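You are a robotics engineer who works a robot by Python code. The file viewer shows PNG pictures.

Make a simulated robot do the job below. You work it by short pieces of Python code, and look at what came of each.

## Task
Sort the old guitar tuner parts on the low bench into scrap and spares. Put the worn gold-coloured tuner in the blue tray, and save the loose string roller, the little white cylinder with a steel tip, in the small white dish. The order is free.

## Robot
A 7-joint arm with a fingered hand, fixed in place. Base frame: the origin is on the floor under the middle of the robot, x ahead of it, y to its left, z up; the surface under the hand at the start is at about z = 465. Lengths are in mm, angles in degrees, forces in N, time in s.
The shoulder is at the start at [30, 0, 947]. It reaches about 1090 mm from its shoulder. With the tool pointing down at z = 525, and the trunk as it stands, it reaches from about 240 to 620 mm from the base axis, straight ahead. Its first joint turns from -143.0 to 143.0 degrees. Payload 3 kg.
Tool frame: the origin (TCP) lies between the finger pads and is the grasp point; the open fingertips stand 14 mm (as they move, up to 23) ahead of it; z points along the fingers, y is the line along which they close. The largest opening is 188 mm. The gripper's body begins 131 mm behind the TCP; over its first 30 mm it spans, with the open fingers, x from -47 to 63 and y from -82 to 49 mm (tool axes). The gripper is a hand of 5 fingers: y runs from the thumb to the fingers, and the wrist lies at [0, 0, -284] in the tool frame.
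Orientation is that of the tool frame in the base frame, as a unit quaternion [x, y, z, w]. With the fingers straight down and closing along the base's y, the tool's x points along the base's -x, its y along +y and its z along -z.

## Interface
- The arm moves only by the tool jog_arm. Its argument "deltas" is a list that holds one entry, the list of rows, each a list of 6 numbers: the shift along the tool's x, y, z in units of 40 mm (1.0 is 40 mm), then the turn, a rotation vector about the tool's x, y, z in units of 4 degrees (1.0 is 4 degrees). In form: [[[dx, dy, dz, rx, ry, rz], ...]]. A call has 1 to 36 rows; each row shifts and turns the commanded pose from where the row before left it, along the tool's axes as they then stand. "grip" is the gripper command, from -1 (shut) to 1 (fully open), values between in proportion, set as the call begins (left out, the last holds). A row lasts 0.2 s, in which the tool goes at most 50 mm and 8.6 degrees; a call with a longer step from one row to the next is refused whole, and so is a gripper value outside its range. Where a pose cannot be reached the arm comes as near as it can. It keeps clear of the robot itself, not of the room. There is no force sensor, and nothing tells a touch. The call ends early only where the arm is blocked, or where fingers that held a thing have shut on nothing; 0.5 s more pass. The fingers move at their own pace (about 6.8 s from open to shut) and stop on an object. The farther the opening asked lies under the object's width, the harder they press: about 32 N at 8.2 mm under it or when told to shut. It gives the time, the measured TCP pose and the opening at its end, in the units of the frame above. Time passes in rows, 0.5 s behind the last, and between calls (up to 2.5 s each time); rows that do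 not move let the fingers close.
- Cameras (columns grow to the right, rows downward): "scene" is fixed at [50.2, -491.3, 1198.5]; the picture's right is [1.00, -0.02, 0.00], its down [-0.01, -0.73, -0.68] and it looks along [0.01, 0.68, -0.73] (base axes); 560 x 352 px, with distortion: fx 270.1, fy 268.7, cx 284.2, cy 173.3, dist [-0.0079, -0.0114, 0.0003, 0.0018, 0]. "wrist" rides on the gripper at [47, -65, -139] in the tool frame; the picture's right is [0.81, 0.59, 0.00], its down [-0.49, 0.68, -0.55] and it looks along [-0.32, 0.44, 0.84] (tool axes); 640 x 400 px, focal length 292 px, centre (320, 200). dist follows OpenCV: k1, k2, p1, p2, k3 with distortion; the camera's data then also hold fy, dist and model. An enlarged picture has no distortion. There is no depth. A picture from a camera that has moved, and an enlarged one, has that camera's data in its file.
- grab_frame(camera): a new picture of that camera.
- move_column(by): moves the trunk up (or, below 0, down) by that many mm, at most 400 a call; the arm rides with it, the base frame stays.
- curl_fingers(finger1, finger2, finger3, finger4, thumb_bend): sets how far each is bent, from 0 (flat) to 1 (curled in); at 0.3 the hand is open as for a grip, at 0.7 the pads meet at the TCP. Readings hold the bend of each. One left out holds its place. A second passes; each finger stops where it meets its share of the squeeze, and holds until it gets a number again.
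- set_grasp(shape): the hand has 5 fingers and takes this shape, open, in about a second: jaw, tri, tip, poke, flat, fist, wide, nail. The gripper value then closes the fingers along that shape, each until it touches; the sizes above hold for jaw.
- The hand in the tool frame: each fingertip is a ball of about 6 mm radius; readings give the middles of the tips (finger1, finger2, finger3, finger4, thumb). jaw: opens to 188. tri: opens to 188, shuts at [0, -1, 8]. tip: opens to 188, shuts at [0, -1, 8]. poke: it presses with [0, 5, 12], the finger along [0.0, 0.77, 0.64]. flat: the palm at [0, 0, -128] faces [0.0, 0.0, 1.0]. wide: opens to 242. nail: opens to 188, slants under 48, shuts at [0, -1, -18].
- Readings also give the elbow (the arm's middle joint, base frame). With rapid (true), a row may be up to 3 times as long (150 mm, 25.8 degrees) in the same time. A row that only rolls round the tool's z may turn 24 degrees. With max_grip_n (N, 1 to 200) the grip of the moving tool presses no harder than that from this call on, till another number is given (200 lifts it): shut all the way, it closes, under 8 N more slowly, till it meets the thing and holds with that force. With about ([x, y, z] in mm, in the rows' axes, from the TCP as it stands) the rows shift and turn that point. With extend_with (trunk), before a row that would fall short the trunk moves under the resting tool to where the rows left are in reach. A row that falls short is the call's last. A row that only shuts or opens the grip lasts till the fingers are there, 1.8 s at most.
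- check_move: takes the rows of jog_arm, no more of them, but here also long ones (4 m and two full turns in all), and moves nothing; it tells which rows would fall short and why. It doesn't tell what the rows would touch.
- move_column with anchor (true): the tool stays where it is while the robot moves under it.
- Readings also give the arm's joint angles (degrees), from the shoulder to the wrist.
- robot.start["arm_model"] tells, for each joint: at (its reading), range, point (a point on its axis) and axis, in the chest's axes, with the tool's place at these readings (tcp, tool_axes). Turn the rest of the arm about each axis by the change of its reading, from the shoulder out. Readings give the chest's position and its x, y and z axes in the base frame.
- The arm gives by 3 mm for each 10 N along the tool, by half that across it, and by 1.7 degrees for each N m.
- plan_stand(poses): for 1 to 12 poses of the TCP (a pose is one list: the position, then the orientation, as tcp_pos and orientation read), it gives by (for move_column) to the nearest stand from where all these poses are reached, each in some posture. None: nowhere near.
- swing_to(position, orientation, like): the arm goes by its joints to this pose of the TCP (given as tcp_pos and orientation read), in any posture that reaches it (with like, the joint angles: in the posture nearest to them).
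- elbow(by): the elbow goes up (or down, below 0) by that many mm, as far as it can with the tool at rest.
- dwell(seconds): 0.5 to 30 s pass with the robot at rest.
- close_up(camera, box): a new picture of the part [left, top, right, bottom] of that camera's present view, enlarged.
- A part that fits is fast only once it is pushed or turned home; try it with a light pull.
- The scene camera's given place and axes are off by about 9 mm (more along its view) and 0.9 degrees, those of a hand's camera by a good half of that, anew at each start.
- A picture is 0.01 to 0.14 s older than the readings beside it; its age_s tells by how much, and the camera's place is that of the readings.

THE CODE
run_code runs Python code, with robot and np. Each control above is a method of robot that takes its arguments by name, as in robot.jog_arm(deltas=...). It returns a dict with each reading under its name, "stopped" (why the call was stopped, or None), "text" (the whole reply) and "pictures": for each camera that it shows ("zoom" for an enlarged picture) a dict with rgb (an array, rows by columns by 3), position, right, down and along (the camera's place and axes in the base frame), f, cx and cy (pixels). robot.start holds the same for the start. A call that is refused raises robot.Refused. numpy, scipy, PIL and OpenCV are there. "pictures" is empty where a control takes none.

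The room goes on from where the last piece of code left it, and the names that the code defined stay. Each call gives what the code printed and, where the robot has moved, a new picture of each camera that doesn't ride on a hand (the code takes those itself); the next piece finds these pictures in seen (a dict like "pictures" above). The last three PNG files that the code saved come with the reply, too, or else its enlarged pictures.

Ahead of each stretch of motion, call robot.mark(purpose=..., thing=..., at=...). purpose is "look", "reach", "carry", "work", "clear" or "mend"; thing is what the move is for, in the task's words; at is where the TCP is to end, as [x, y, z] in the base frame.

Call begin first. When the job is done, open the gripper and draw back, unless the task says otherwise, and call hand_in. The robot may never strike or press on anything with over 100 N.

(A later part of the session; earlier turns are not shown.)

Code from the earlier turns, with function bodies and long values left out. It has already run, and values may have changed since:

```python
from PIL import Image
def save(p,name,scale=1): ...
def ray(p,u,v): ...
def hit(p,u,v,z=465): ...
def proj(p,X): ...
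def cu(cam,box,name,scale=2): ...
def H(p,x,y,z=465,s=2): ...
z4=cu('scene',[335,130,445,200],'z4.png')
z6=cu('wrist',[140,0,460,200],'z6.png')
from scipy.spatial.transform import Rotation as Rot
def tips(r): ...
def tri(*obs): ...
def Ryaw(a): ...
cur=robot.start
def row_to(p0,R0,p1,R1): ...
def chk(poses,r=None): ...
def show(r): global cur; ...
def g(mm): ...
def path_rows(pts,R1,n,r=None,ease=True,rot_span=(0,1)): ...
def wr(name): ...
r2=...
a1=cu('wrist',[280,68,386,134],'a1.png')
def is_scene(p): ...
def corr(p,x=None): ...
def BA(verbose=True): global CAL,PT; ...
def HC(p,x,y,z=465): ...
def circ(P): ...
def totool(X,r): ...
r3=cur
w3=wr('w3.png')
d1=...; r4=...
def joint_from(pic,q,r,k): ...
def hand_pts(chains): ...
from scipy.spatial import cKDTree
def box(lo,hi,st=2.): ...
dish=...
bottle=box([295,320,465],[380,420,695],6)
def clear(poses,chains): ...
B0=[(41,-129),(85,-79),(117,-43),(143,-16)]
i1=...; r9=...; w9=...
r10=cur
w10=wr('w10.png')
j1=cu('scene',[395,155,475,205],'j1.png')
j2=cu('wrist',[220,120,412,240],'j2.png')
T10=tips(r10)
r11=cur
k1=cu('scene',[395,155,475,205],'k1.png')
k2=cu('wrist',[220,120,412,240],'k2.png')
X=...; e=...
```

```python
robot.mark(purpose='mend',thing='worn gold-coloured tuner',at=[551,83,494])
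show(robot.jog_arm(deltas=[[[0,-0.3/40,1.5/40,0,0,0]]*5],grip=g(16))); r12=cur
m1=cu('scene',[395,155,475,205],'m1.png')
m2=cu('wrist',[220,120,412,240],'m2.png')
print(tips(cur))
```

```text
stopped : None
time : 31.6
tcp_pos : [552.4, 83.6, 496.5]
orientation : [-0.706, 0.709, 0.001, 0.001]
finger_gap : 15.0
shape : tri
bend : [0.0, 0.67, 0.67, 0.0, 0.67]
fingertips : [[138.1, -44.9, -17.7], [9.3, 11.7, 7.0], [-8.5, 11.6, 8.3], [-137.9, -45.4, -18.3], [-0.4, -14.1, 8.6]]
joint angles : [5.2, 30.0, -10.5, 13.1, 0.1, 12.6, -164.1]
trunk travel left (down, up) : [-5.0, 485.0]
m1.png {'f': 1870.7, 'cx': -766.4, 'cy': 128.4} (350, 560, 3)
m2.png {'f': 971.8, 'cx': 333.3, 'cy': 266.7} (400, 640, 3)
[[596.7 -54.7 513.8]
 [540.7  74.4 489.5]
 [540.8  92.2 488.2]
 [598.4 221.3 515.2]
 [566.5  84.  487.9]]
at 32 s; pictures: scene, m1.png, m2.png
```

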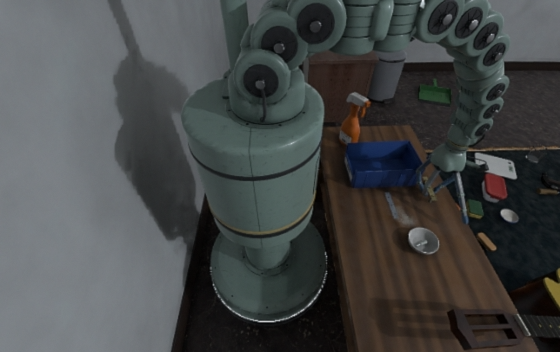

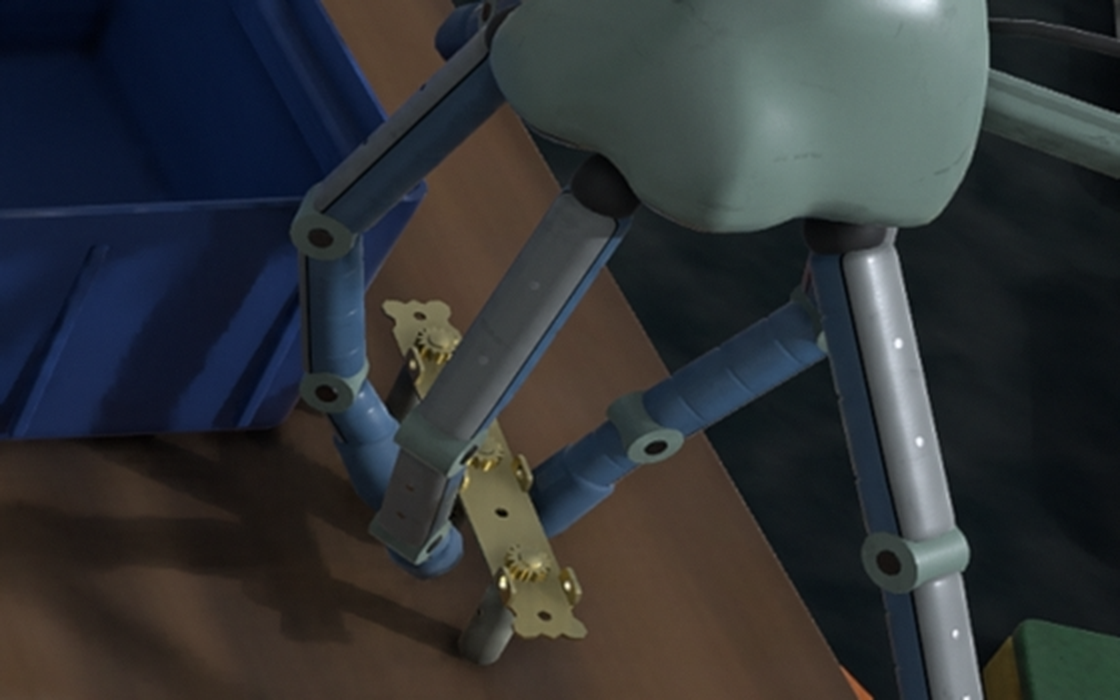

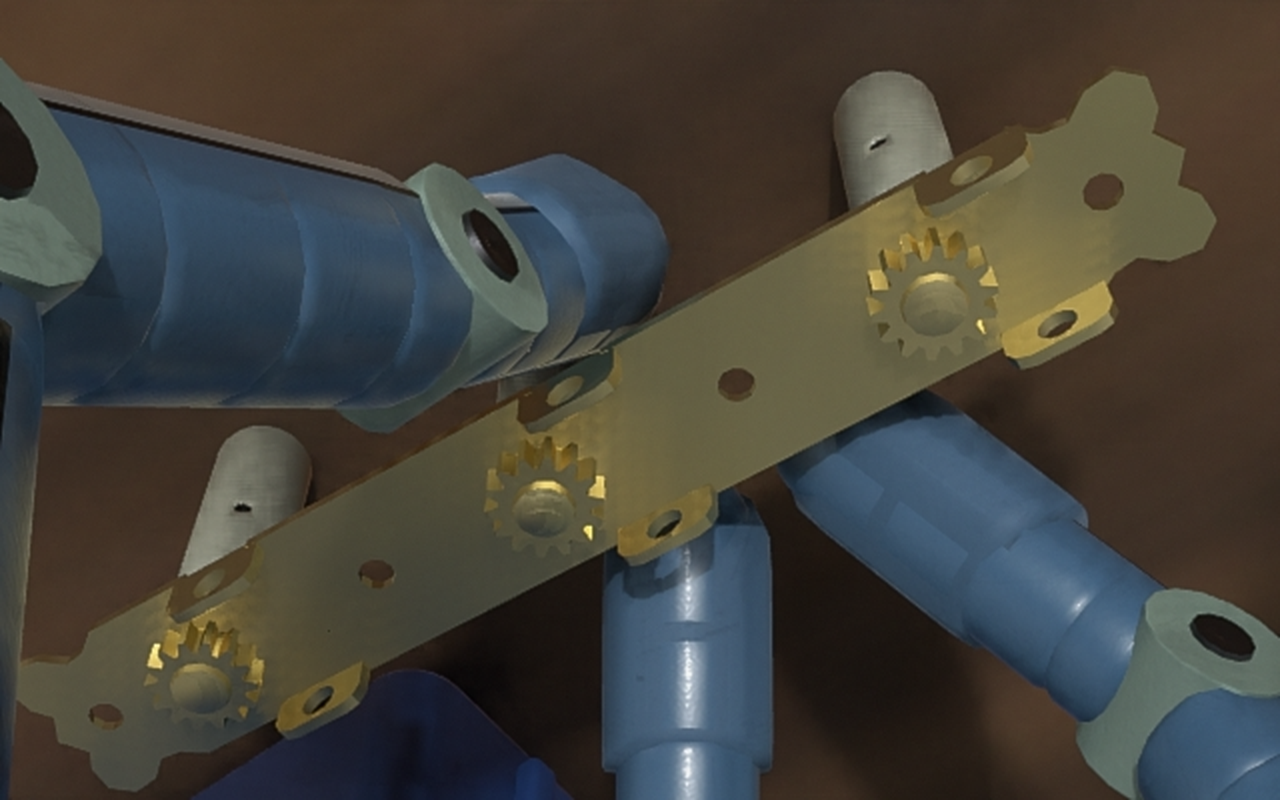

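```python
T12=tips(r12)
for k in (1,2,4): print(k,proj(corr(m1),T12[k])*2,proj(corr(m2),T12[k])*2)
for n,qs,qw,zz in [('h1',(544,615),(1103,191),497.7),('h2',(501,513),(736,384),497.7),('h4',(419,316),(106,716),497.7),('g1',(527,560),(934,305),502.5),('g3',(438,339),(200,689),502.5),('foot1',(480,645),(886,122),466)]:
    X,e=tri((corr(m1),qs[0]/2,qs[1]/2),(corr(m2),qw[0]/2,qw[1]/2));print(n,X,totool(X,r12),e,'scene only',HC(m1,*qs,zz))
print(totool(m2['position'],r12))
print(robot.check_move(deltas=[[[0]*6]])['text'])
print('f3',[joint_from(m1,q,r12,2) for q in[(321,236),(327,393)]],'th',joint_from(m1,(655,446),r12,4))
```

```text
1 [438.3 544.9] [860.4 444. ]
2 [408.6 491.9] [690.4 537.2]
4 [525.3 515.2] [588.7 275.3]
h1 [552.2  46.1 496.8] [37.5  0.1 -0.5] [0.5, 0.5] scene only [551.5  46.  497.7]
h2 [554.9  77.8 496.4] [ 5.8 -2.5  0.1] [0.3, 0.3] scene only [553.9  77.1 497.7]
h4 [560.5 142.8 496.1] [-59.2  -7.8   0.6] [0.1, 0.1] scene only [559.4 141.6 497.7]
g1 [553.   60.8 499.5] [22.8 -0.7 -3. ] [0.3, 0.3] scene only [550.8  58.8 502.5]
g3 [559.4 131.3 499.9] [-47.8  -6.8  -3.3] [0.2, 0.2] scene only [557.6 129.4 502.5]
foot1 [554.5  60.5 466.4] [23.2 -2.2 30. ] [0.6, 0.6] scene only [554.6  61.5 466. ]
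[  46.5  -65.2 -137.7]
every row is in reach
fingertips at the last pose, as now bent (base frame): [[597.0, -55.0, 514.0], [541.0, 76.0, 489.0], [540.0, 92.0, 488.0], [597.0, 221.0, 515.0], [566.0, 83.0, 488.0]]
f3 [(58.0, -63.0), (41.1, -17.8)] th (29.1, -24.9)
at 32 s; pictures: scene
```

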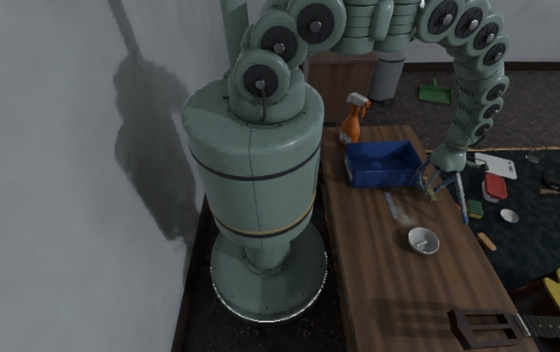

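```python
robot.mark(purpose='mend',thing='worn gold-coloured tuner',at=[553.4,60.6,491])
cmd=dict(tcp_pos=[552.2,83.5,496.4],orientation=Ryaw(90).as_quat())
rows,poses=path_rows([[553.4,78,491],[553.4,60.6,491]],Ryaw(85),5,r=cmd)
show(robot.jog_arm(deltas=[rows],grip=g(21))); r13=cur
n1=cu('scene',[395,160,475,210],'n1.png')
n2=cu('wrist',[200,120,392,240],'n2.png')
T13=tips(cur);print(T13)
for k in (1,2,4): print(k,proj(corr(n1),T13[k])*2,proj(corr(n2),T13[k])*2)
print(totool(n2['position'],r13))
```

```text
stopped : None
time : 33.0
tcp_pos : [552.9, 60.9, 491.1]
orientation : [-0.675, 0.737, 0.001, 0.003]
finger_gap : 20.3
shape : tri
bend : [0.0, 0.66, 0.66, 0.0, 0.66]
fingertips : [[138.1, -44.9, -17.7], [10.1, 13.4, 8.0], [-9.8, 13.4, 8.1], [-137.9, -45.4, -18.3], [-0.4, -17.0, 8.1]]
joint angles : [5.9, 30.1, -9.2, 13.3, 0.2, 12.2, -162.7]
trunk travel left (down, up) : [-5.0, 485.0]
n1.png {'f': 1870.7, 'cx': -766.4, 'cy': 93.4} (350, 560, 3)
n2.png {'f': 971.8, 'cx': 400.0, 'cy': 266.7} (400, 640, 3)
[[585.5 -80.7 508.1]
 [538.7  52.1 483. ]
 [540.4  71.9 483. ]
 [610.2 194.2 510.3]
 [569.9  59.9 483. ]]
1 [456.9 564.6] [1002.9  449.3]
2 [431.6 499.7] [814.8 561.7]
4 [572.5 534.8] [689.8 253.4]
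[  47.   -64.9 -136.7]
at 33 s; pictures: scene, n1.png, n2.png
```

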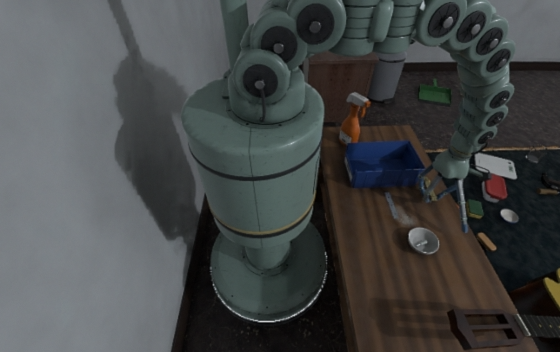

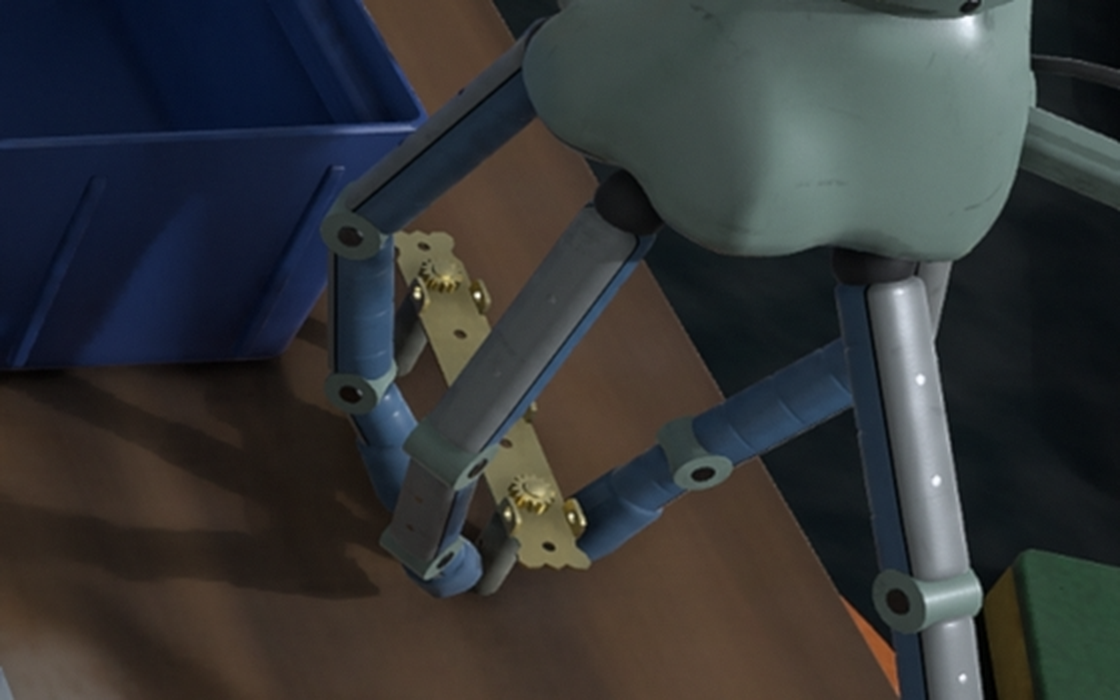

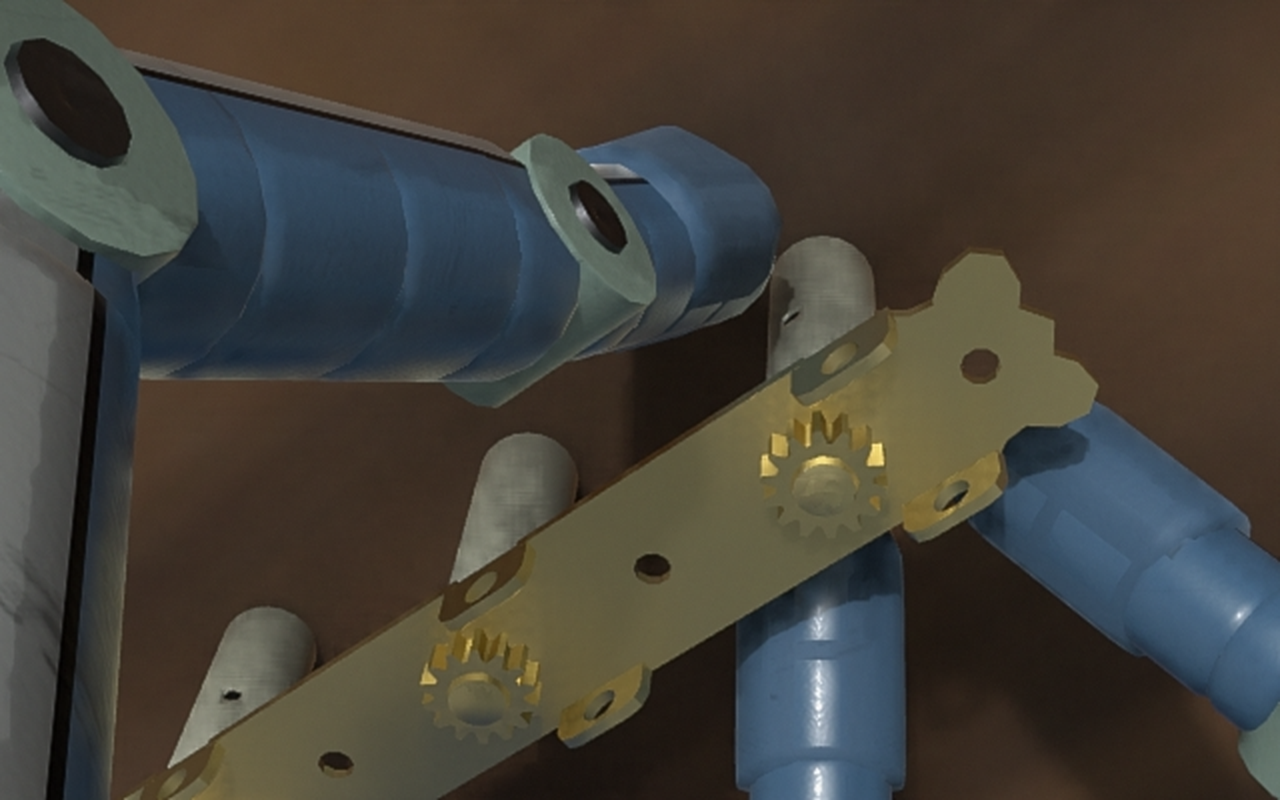

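```python
off={}
for n,qs,qw in [('h1',(549,546),(980,366)),('h2',(506,443),(652,568)),('h3',(460,334),(336,764)),('g1',(534,489),(825,490))]:
    X,e=tri((corr(n1),qs[0]/2,qs[1]/2),(corr(n2),qw[0]/2,qw[1]/2));off[n]=totool(X,r13);print(n,X,off[n],e)
o=off['h1']+(off['h2']-off['h1'])*0.46
print('post',o)
if np.hypot(o[0],o[1])<2.2:
    robot.mark(purpose='reach',thing='worn gold-coloured tuner',at=[553.4,60.6,491])
    show(robot.jog_arm(deltas=[[[0]*6]*5],grip=-1,max_grip_n=18)); r14=cur
    o1=cu('scene',[395,160,475,210],'o1.png')
    o2=cu('wrist',[180,130,404,270],'o2.png')
```

```text
h1 [552.9  45.3 497.2] [15.5 -1.4 -6.2] [0.7, 0.7]
h2 [555.6  76.8 496.9] [-16.1  -1.3  -5.7] [0.6, 0.6]
h3 [558.5 112.  496.6] [-51.4  -1.1  -5.2] [0.7, 0.7]
g1 [553.9  59.8 500.6] [ 1.  -1.1 -9.5] [0.5, 0.5]
post [ 1.  -1.3 -6. ]
stopped : None
time : 35.0
tcp_pos : [553.0, 61.1, 490.9]
orientation : [-0.675, 0.737, 0.001, 0.002]
finger_gap : 3.8
shape : tri
bend : [0.23, 0.68, 0.7, 0.22, 0.7]
fingertips : [[106.0, -33.6, 4.7], [6.5, 8.3, 8.3], [-4.2, 5.7, 7.5], [-106.7, -35.2, 2.4], [0.2, -7.3, 7.7]]
joint angles : [5.9, 30.1, -9.2, 13.2, 0.1, 12.2, -162.7]
trunk travel left (down, up) : [-5.0, 485.0]
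o1.png {'f': 1870.7, 'cx': -766.4, 'cy': 93.4} (350, 560, 3)
o2.png {'f': 833.0, 'cx': 400.0, 'cy': 200.0} (400, 640, 3)
at 35 s; pictures: scene, o1.png, o2.png
```

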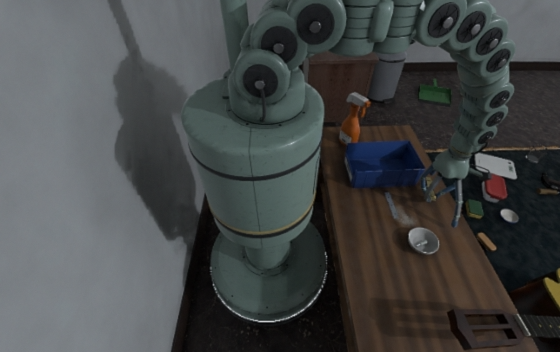

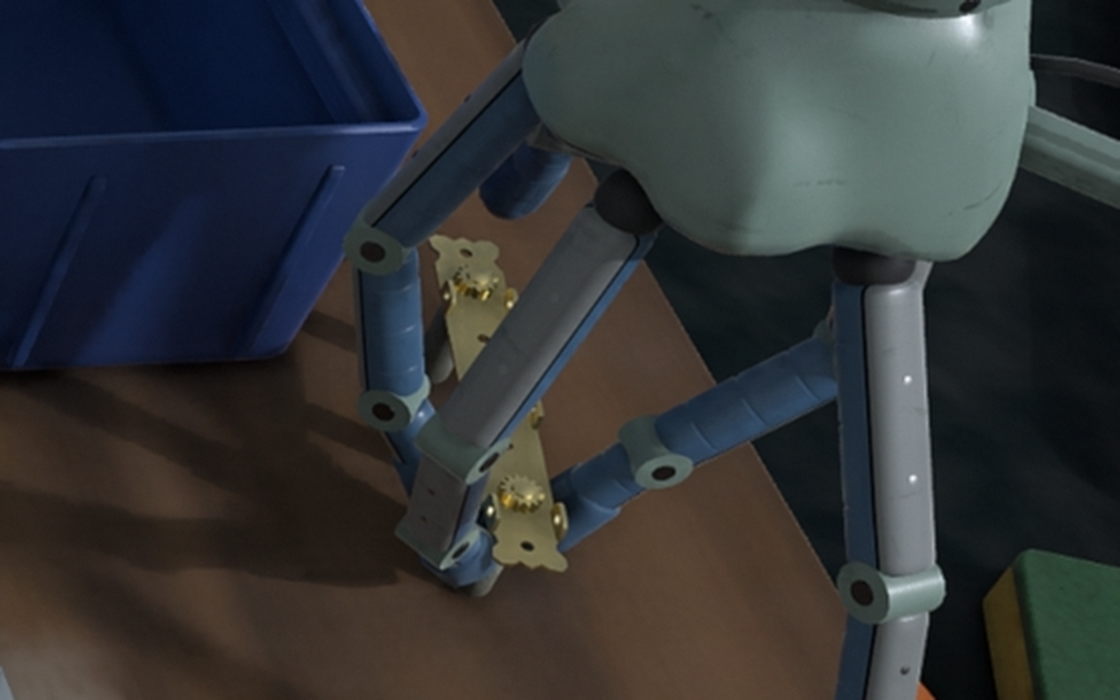

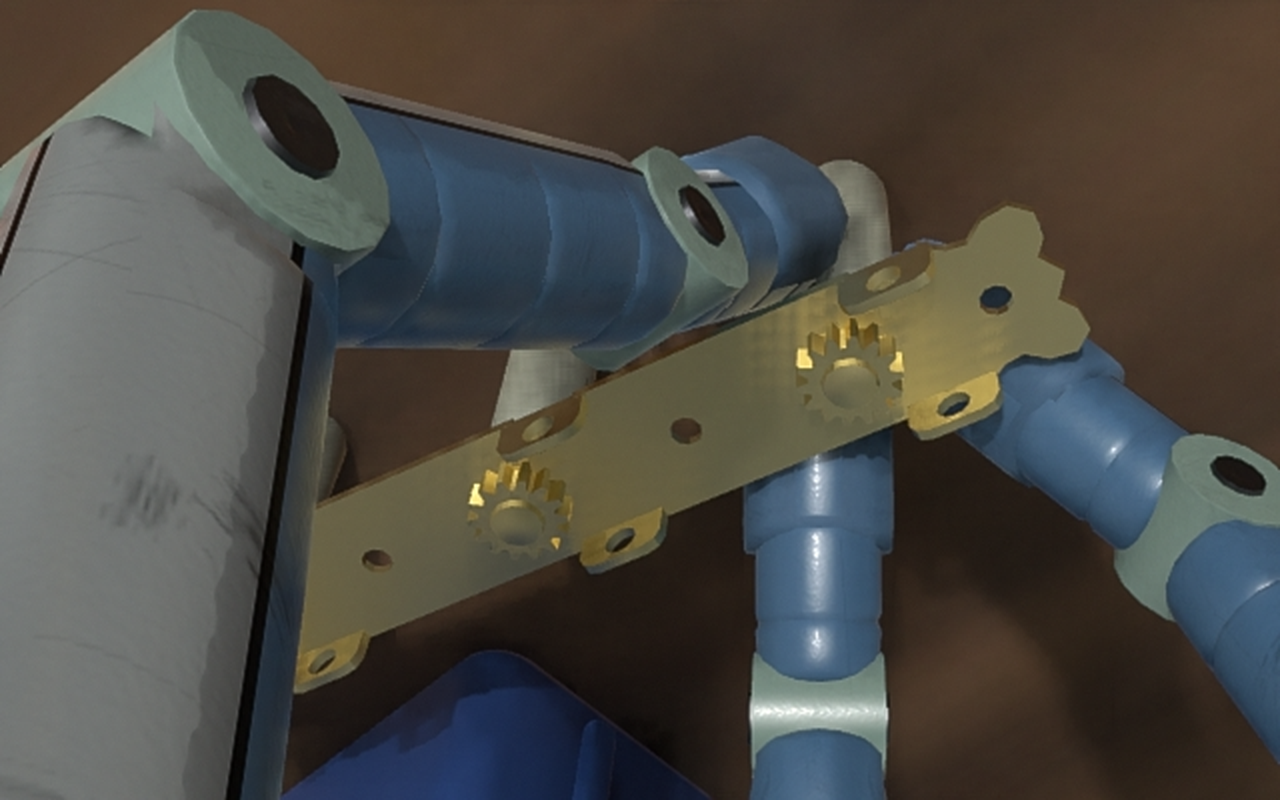

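```python
for n,qs,qw in [('h1',(527,546),(996,298)),('h3',(483,338),(377,560)),('g1',(522,487),(850,383))]:
    X,e=tri((corr(o1),qs[0]/2,qs[1]/2),(corr(o2),qw[0]/2,qw[1]/2));print(n,X,totool(X,r14),e)
robot.mark(purpose='carry',thing='worn gold-coloured tuner',at=[375,205,495])
show(robot.jog_arm(deltas=[[[0,0,-d/40,0,0,0] for d in (3,6,8,8,5)]])); r15=cur
p1=cu('scene',[395,150,491,210],'p1.png')
p2=cu('wrist',[180,130,404,270],'p2.png')
```

```text
h1 [547.4  45.1 497.6] [16.4  4.1 -6.8] [0.7, 0.7]
h3 [563.5 110.2 496.7] [-49.9  -6.2  -5.6] [0.8, 0.8]
g1 [550.8  59.5 501.3] [  1.7   2.  -10.4] [0.9, 0.9]
stopped : None
time : 36.5
tcp_pos : [553.1, 61.4, 520.7]
orientation : [-0.675, 0.737, 0.001, 0.002]
finger_gap : 3.6
shape : tri
bend : [0.25, 0.68, 0.7, 0.25, 0.7]
fingertips : [[102.9, -33.6, 5.4], [6.5, 8.3, 8.3], [-4.2, 5.7, 7.5], [-103.3, -32.2, 4.8], [0.2, -7.3, 7.7]]
joint angles : [6.5, 28.2, -10.1, 14.5, 3.4, 12.3, -164.0]
trunk travel left (down, up) : [-5.0, 485.0]
p1.png {'f': 1558.3, 'cx': -639.0, 'cy': 136.2} (350, 560, 3)
p2.png {'f': 833.0, 'cx': 400.0, 'cy': 200.0} (400, 640, 3)
at 37 s; pictures: scene, p1.png, p2.png
```

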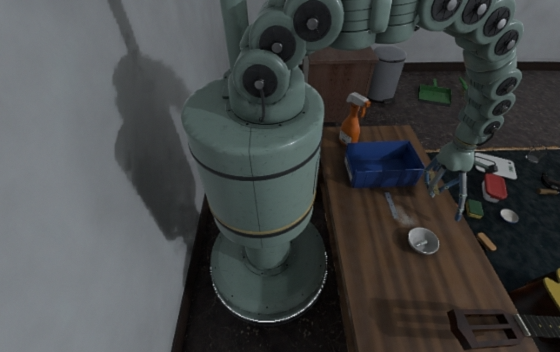

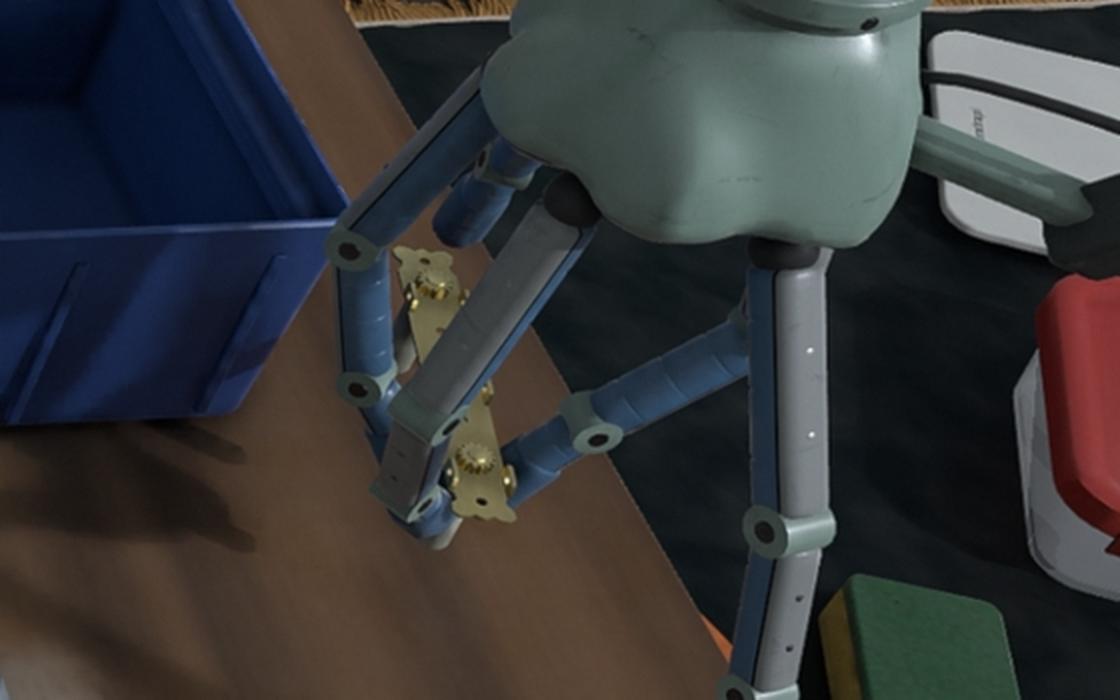

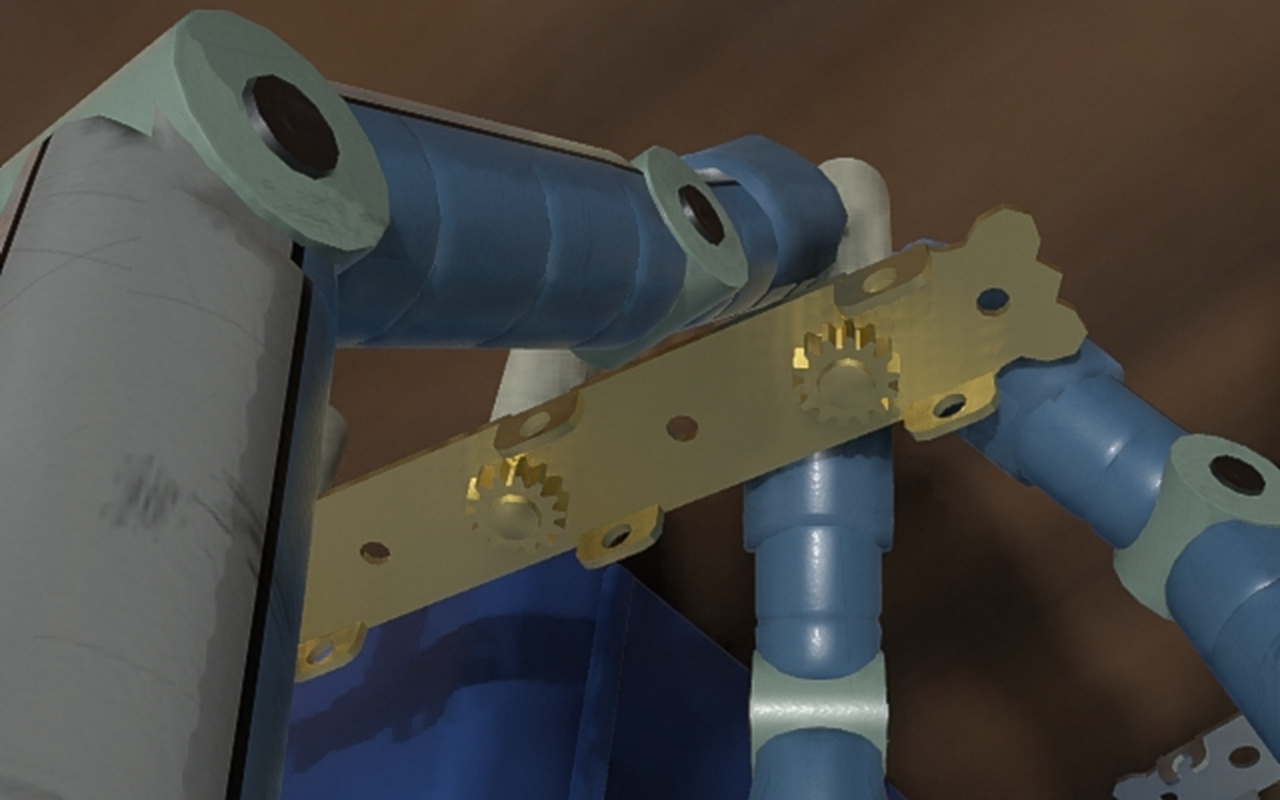

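```python
def plane(p,q,ax,val):
    o,d=ray(corr(p),q[0]/2,q[1]/2);return o+d*(val-o[ax])/d[ax]
print('rim near',[HC(z4,*q,555) for q in[(300,416),(560,404),(850,391)]],'far',[HC(z4,*q,555) for q in[(200,128),(450,117),(700,108)]])
print('front wall top',plane(z4,(125,235),0,303),plane(z4,(188,452),0,304),plane(w9,(803,683),0,304),plane(w9,(690,727),0,304),'return',HC(z4,221,399,555))
print('floor edge far',plane(z4,(300,298),1,273),plane(z4,(300,298),1,271),tri((corr(z4),677/2,287/2),(corr(z6),560/2,400/2)))
tray=np.vstack([box([303,126,465],[537,130,555]),box([303,274,465],[535,278,555]),box([531,128,465],[537,277,555]),box([520,131,530],[532,272,550]),box([300,126,465],[307,275,520]),box([301,126,465],[306,140,555]),box([301,262,465],[306,275,555])])
KD={k:cKDTree(v) for k,v in dict(dish=dish,tray=tray,bottle=bottle).items()}
B025=[(41,-129),(82,-76),(99.5,-32),(108,5)];G9=[(41,-129),(55,-64),(35,-20),(9,8)];G34=[(41,-129),(64,-66),(49,-20),(24,8)]
cmd=dict(tcp_pos=cur['tcp_pos'],orientation=Ryaw(85).as_quat())
PL=[368,206.5,495]
rows,poses=path_rows([[560,55,660],[520,90,640],[368,206.5,660],[368,206.5,650],[368,206.5,620],[368,206.5,580],PL],Ryaw(0),26,r=cmd,rot_span=(.15,.7))
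tun_tool=np.array([[2-0.988*s,1.8-0.153*s,z] for s in np.linspace(-20,86,20) for z in(-6,10,24)])
for i,(p,R) in enumerate(poses):
    print(i,p,clear([(p,R)],[B025,G9,G9,B025,G9])['tray'],'tuner-tray',round(KD['tray'].query(R.apply(tun_tool)+p)[0].min()-8,1))
print(clear(poses,[B025,G9,G9,B025,G9]))
up=[(np.array(PL)+[0,1,dz],Ryaw(0)) for dz in range(-2,120,5)]
print(clear(up,[B0,G34,G34,B0,G34]),clear(up,[B025,G34,G34,B025,G34]),clear(up,[B0,G9,G9,B0,G9]))
print(np.abs(np.array(rows)).max(0).round(2).tolist())
print(robot.check_move(deltas=[rows])['text'])
```

```text
rim near [array([328.4, 125.3, 555. ]), array([415.9, 127.2, 555. ]), array([514.1, 129.2, 555. ])] far [array([326.1, 273.8, 555. ]), array([419.9, 276. , 555. ]), array([513.8, 277. , 555. ])]
front wall top [303.  263.5 511.9] [304.  151.3 510.9] [304.  151.8 516.4] [304.  229.5 516.8] return [303.9 134.2 555. ]
floor edge far [381.2 273.  466.7] [380.3 271.  468.7] (array([528.4, 271.3, 468.6]), [1.2, 1.2])
0 [553.4  61.2 526.3] (30.7, 'row', 0, 'finger', 3) tuner-tray 22.0
1 [553.6  60.9 534.7] (33.3, 'row', 0, 'finger', 3) tuner-tray 22.3
2 [553.6  60.9 545.5] (36.4, 'row', 0, 'finger', 3) tuner-tray 22.3
3 [553.1  61.2 558.5] (41.0, 'row', 0, 'finger', 3) tuner-tray 21.7
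4 [551.4  62.6 573.4] (47.5, 'row', 0, 'finger', 3) tuner-tray 19.7
5 [547.3  65.9 589.5] (52.9, 'row', 0, 'finger', 3) tuner-tray 18.4
6 [539.7  72.  605.1] (56.2, 'row', 0, 'finger', 3) tuner-tray 25.5
7 [528.1  81.2 618.2] (59.6, 'row', 0, 'finger', 3) tuner-tray 33.0
8 [513.7  92.7 627.9] (62.7, 'row', 0, 'finger', 3) tuner-tray 41.0
9 [497.4 105.6 634.9] (65.9, 'row', 0, 'finger', 3) tuner-tray 47.9
10 [480.2 119.2 639.6] (69.6, 'row', 0, 'finger', 3) tuner-tray 52.6
11 [462.3 133.2 642.6] (72.6, 'row', 0, 'finger', 5) tuner-tray 55.6
12 [444.  147.5 644.1] (74.7, 'row', 0, 'finger', 5) tuner-tray 57.8
13 [425.8 161.7 643.8] (76.8, 'row', 0, 'finger', 4) tuner-tray 61.3
14 [407.8 175.7 641.4] (74.8, 'row', 0, 'finger', 1) tuner-tray 65.4
15 [390.7 189.  635.1] (68.7, 'row', 0, 'finger', 1) tuner-tray 68.2
16 [377.1 199.5 622. ] (64.8, 'row', 0, 'finger', 4) tuner-tray 64.3
17 [370.7 204.4 602.9] (52.4, 'row', 0, 'finger', 4) tuner-tray 59.5
18 [368.7 206.  583.3] (41.5, 'row', 0, 'finger', 4) tuner-tray 48.0
19 [368.2 206.4 564.8] (36.3, 'row', 0, 'finger', 4) tuner-tray 36.6
20 [368.  206.5 548. ] (34.3, 'row', 0, 'finger', 3) tuner-tray 31.5
21 [368.  206.5 532.9] (28.6, 'row', 0, 'finger', 1) tuner-tray 31.3
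22 [368.  206.5 519.8] (24.5, 'row', 0, 'finger', 5) tuner-tray 31.2
23 [368.  206.5 509. ] (20.1, 'row', 0, 'finger', 5) tuner-tray 31.2
24 [368.  206.5 500.6] (16.6, 'row', 0, 'finger', 5) tuner-tray 31.3
25 [368.  206.5 495. ] (14.9, 'row', 0, 'finger', 5) tuner-tray 31.2
{'dish': (81.2, 'row', 0, 'finger', 1), 'tray': (14.9, 'row', 25, 'finger', 5), 'bottle': (62.0, 'row', 21, 'finger', 2), 'table': 15.0}
{'dish': (216.4, 'row', 0, 'finger', 4), 'tray': (7.1, 'row', 0, 'finger', 5), 'bottle': (53.7, 'row', 2, 'finger', 2), 'table': 13.0} {'dish': (221.3, 'row', 0, 'finger', 5), 'tray': (7.1, 'row', 0, 'finger', 5), 'bottle': (53.7, 'row', 2, 'finger', 2), 'table': 13.0} {'dish': (216.4, 'row', 0, 'finger', 4), 'tray': (9.0, 'row', 7, 'finger', 4), 'bottle': (61.0, 'row', 0, 'finger', 2), 'table': 13.0}
[0.33, 0.57, 0.49, 0.0, 0.0, 2.04]
every row is in reach
fingertips at the last pose, as now bent (base frame): [[265.0, 173.0, 489.0], [362.0, 214.0, 487.0], [372.0, 212.0, 488.0], [471.0, 173.0, 490.0], [368.0, 199.0, 488.0]]
at 37 s; pictures: scene
```

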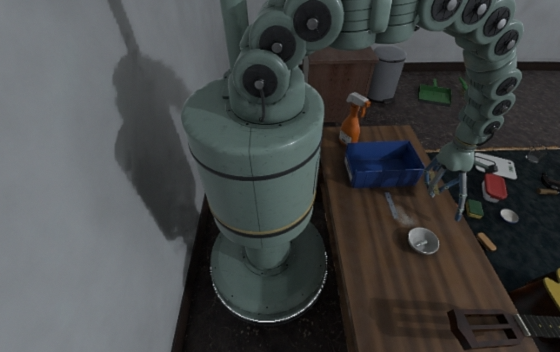

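```python
PL=[367,206.5,495.5]
rows,poses=path_rows([[562,52,655],[520,90,615],[367,206.5,625],[367,206.5,625],[367,206.5,600],[367,206.5,570],PL],Ryaw(0),25,r=cmd,rot_span=(.12,.76))
cl=clear(poses,[B025,G9,G9,B025,G9]);tt=min(KD['tray'].query(R.apply(tun_tool)+p)[0].min()-8 for p,R in poses)
c=robot.check_move(deltas=[rows])['text'];print(cl,tt,np.abs(np.array(rows)).max(0).round(2).tolist(),c)
if c.startswith('every') and tt>14 and cl['tray'][0]>10:
    robot.mark(purpose='carry',thing='worn gold-coloured tuner',at=PL)
    show(robot.jog_arm(deltas=[rows])); r16=cur
    w16=wr('w16.png')
    q1=cu('scene',[325,125,437,195],'q1.png')
    q2=cu('wrist',[180,130,404,270],'q2.png')
```

```text
{'dish': (81.2, 'row', 0, 'finger', 1), 'tray': (15.0, 'row', 24, 'finger', 5), 'bottle': (62.1, 'row', 22, 'finger', 2), 'table': 15.5} 21.009673654401876 [0.3, 0.55, 0.45, 0.0, 0.0, 1.83] every row is in reach
fingertips at the last pose, as now bent (base frame): [[264.0, 173.0, 489.0], [361.0, 214.0, 487.0], [371.0, 212.0, 488.0], [470.0, 173.0, 490.0], [367.0, 199.0, 488.0]]
stopped : None
time : 42.1
tcp_pos : [365.5, 204.9, 495.2]
orientation : [-0.002, 1.0, -0.001, -0.001]
finger_gap : 3.8
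shape : tri
bend : [0.25, 0.69, 0.7, 0.25, 0.7]
fingertips : [[102.4, -32.7, 5.9], [6.4, 8.4, 7.1], [-4.2, 5.7, 7.5], [-101.4, -33.1, 5.5], [0.6, -7.2, 7.8]]
joint angles : [-25.7, 25.3, -7.0, 25.1, 44.0, 1.6, -94.9]
trunk travel left (down, up) : [-5.0, 485.0]
q1.png {'f': 1341.1, 'cx': -201.2, 'cy': 241.7} (350, 560, 3)
q2.png {'f': 833.0, 'cx': 400.0, 'cy': 200.0} (400, 640, 3)
at 42 s; pictures: scene, w16.png, q1.png, q2.png
```

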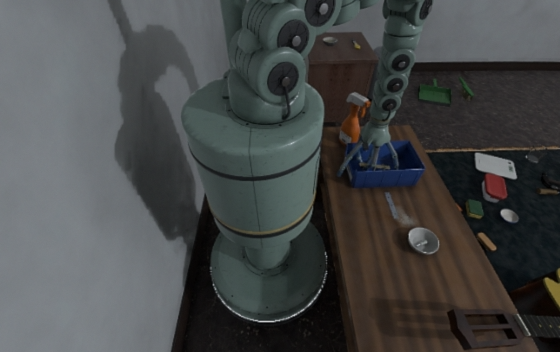

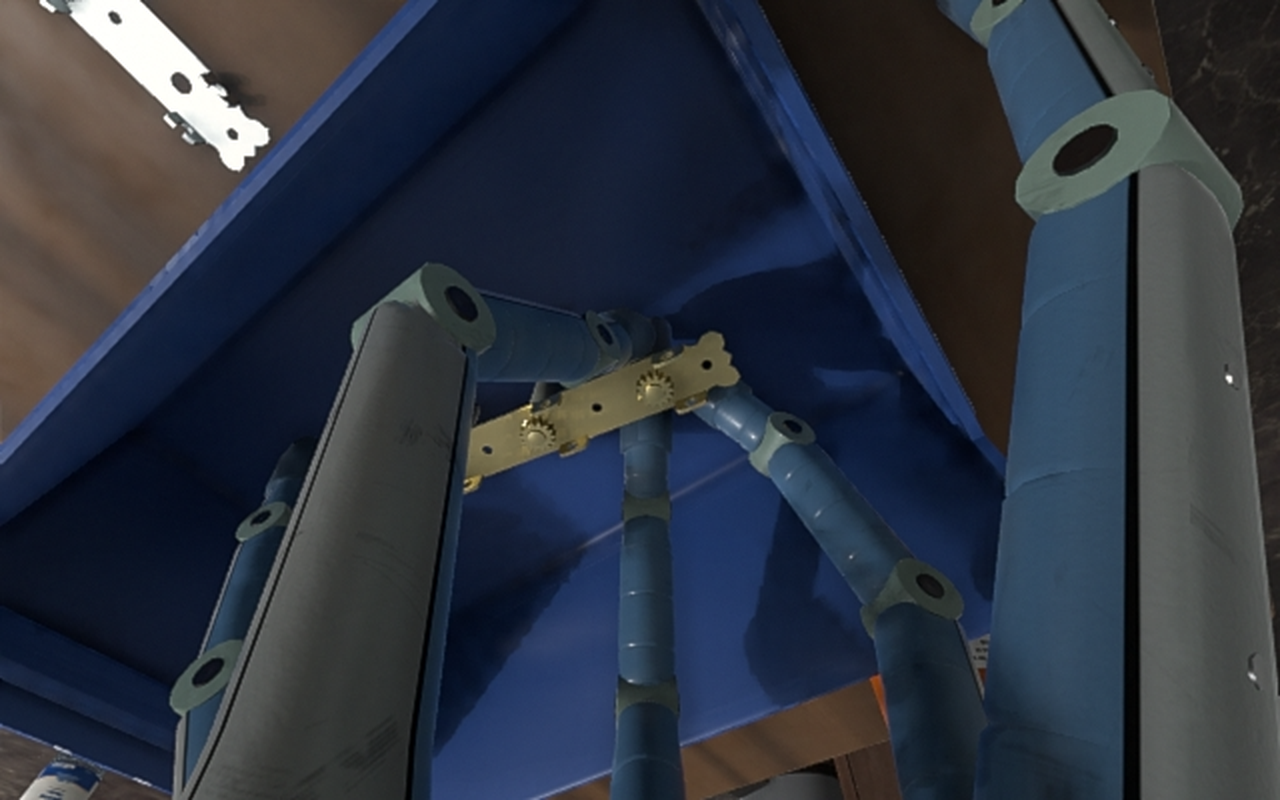

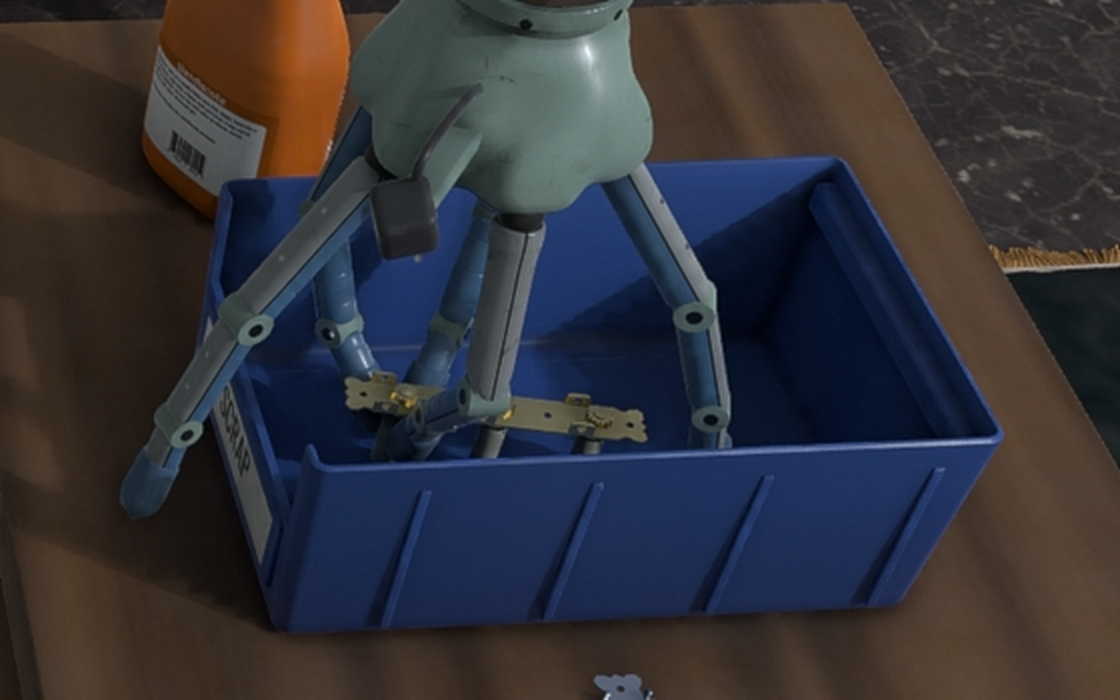

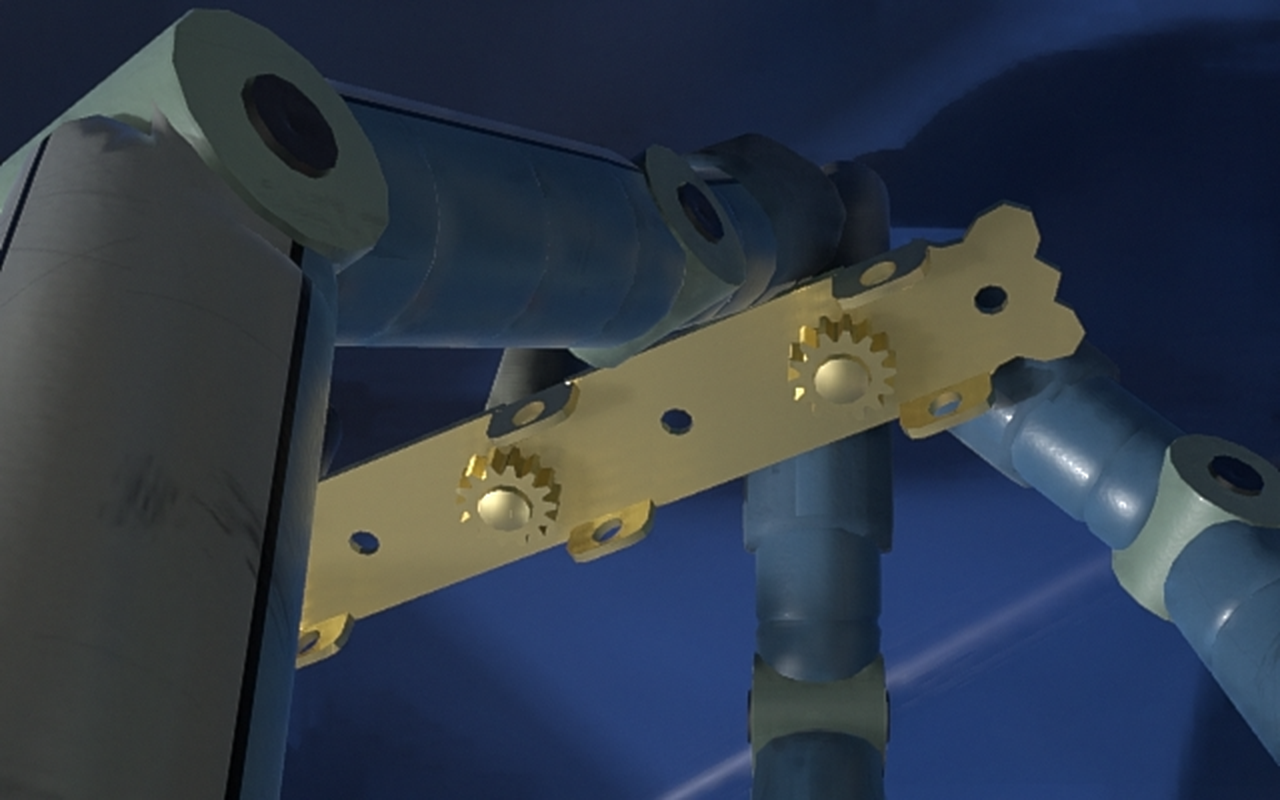

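```python
for n,qs,qw in [('h1',(363,395),(991,299)),('h3',(548,415),(364,543))]:
    X,e=tri((corr(q1),qs[0]/2,qs[1]/2),(corr(q2),qw[0]/2,qw[1]/2));print(n,X,totool(X,r16),e)
for n,qs,qw in [('h1',(482,502),(993,301))]:
    X,e=tri((corr(p1),qs[0]/2,qs[1]/2),(corr(p2),qw[0]/2,qw[1]/2));print('lifted',n,X,totool(X,r15),e)
print('rim near (wrist)',HC(w16,200,232,555),HC(w16,390,20,555),'far',HC(w16,780,710,555),'floor edge',plane(w16,(700,480),1,272))
q3=cu('wrist',[290,135,370,185],'q3.png')
im=np.asarray(q3['rgb']).astype(float);Image.fromarray(np.clip(255*(im/110)**0.8,0,255).astype(np.uint8)).resize((1280,800)).save('q3.png')
```

```text
h1 [348.8 209.8 504.2] [16.7  4.9 -9. ] [0.0, 0.0]
h3 [414.3 198.2 502.3] [-48.7  -6.9  -7.2] [0.3, 0.3]
lifted h1 [548.1  46.  527.9] [15.7  3.6 -7.3] [0.3, 0.3]
rim near (wrist) [381.3 126.  555. ] [342.7 124.7 555. ] far [374.3 273.8 555. ] floor edge [386.3 272.  464.5]
q3.png {'f': 2332.4, 'cx': 240.0, 'cy': 520.0} (400, 640, 3)
at 42 s; pictures: q3.png
```

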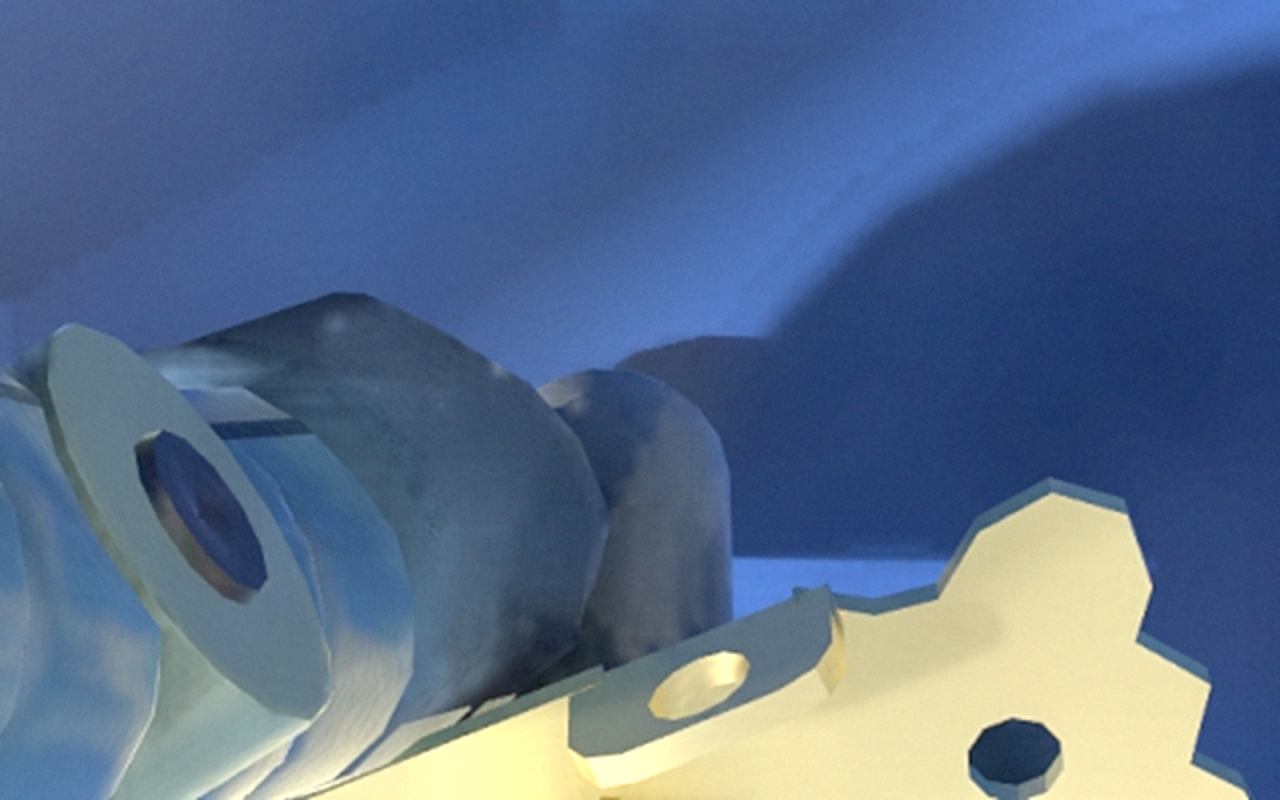

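```python
robot.mark(purpose='carry',thing='worn gold-coloured tuner',at=[365.5,205,492.5])
r=robot.jog_arm(deltas=[[[0,0,2.7/40,0,0,0]]]);print(r['stopped'],r['tcp_pos'])
robot.mark(purpose='clear',thing='worn gold-coloured tuner',at=[365.5,207.5,492.5])
show(robot.jog_arm(deltas=[[[0]*6]*3+[[0,1.25/40,0,0,0,0]]*2],grip=g(37))); r17=cur
w17=wr('w17.png')
t1=cu('scene',[325,125,437,195],'t1.png')
print(tips(cur))
```

```text
None [365.6, 206.3, 492.9]
stopped : None
time : 45.1
tcp_pos : [366.0, 208.1, 492.9]
orientation : [-0.002, 1.0, -0.001, -0.001]
finger_gap : 37.6
shape : tri
bend : [0.0, 0.62, 0.62, 0.0, 0.62]
fingertips : [[138.1, -45.2, -18.0], [15.5, 19.7, 6.7], [-14.2, 19.8, 7.5], [-138.4, -45.6, -17.8], [-0.1, -24.5, 6.7]]
joint angles : [-25.0, 25.5, -8.0, 24.9, 44.2, 1.7, -93.8]
trunk travel left (down, up) : [-5.0, 485.0]
t1.png {'f': 1341.1, 'cx': -201.2, 'cy': 241.7} (350, 560, 3)
[[228.1 162.4 511.3]
 [350.4 227.7 486.2]
 [380.1 227.9 485.3]
 [504.6 163.1 510.5]
 [366.2 183.6 486.2]]
at 45 s; pictures: scene, w17.png, t1.png
```

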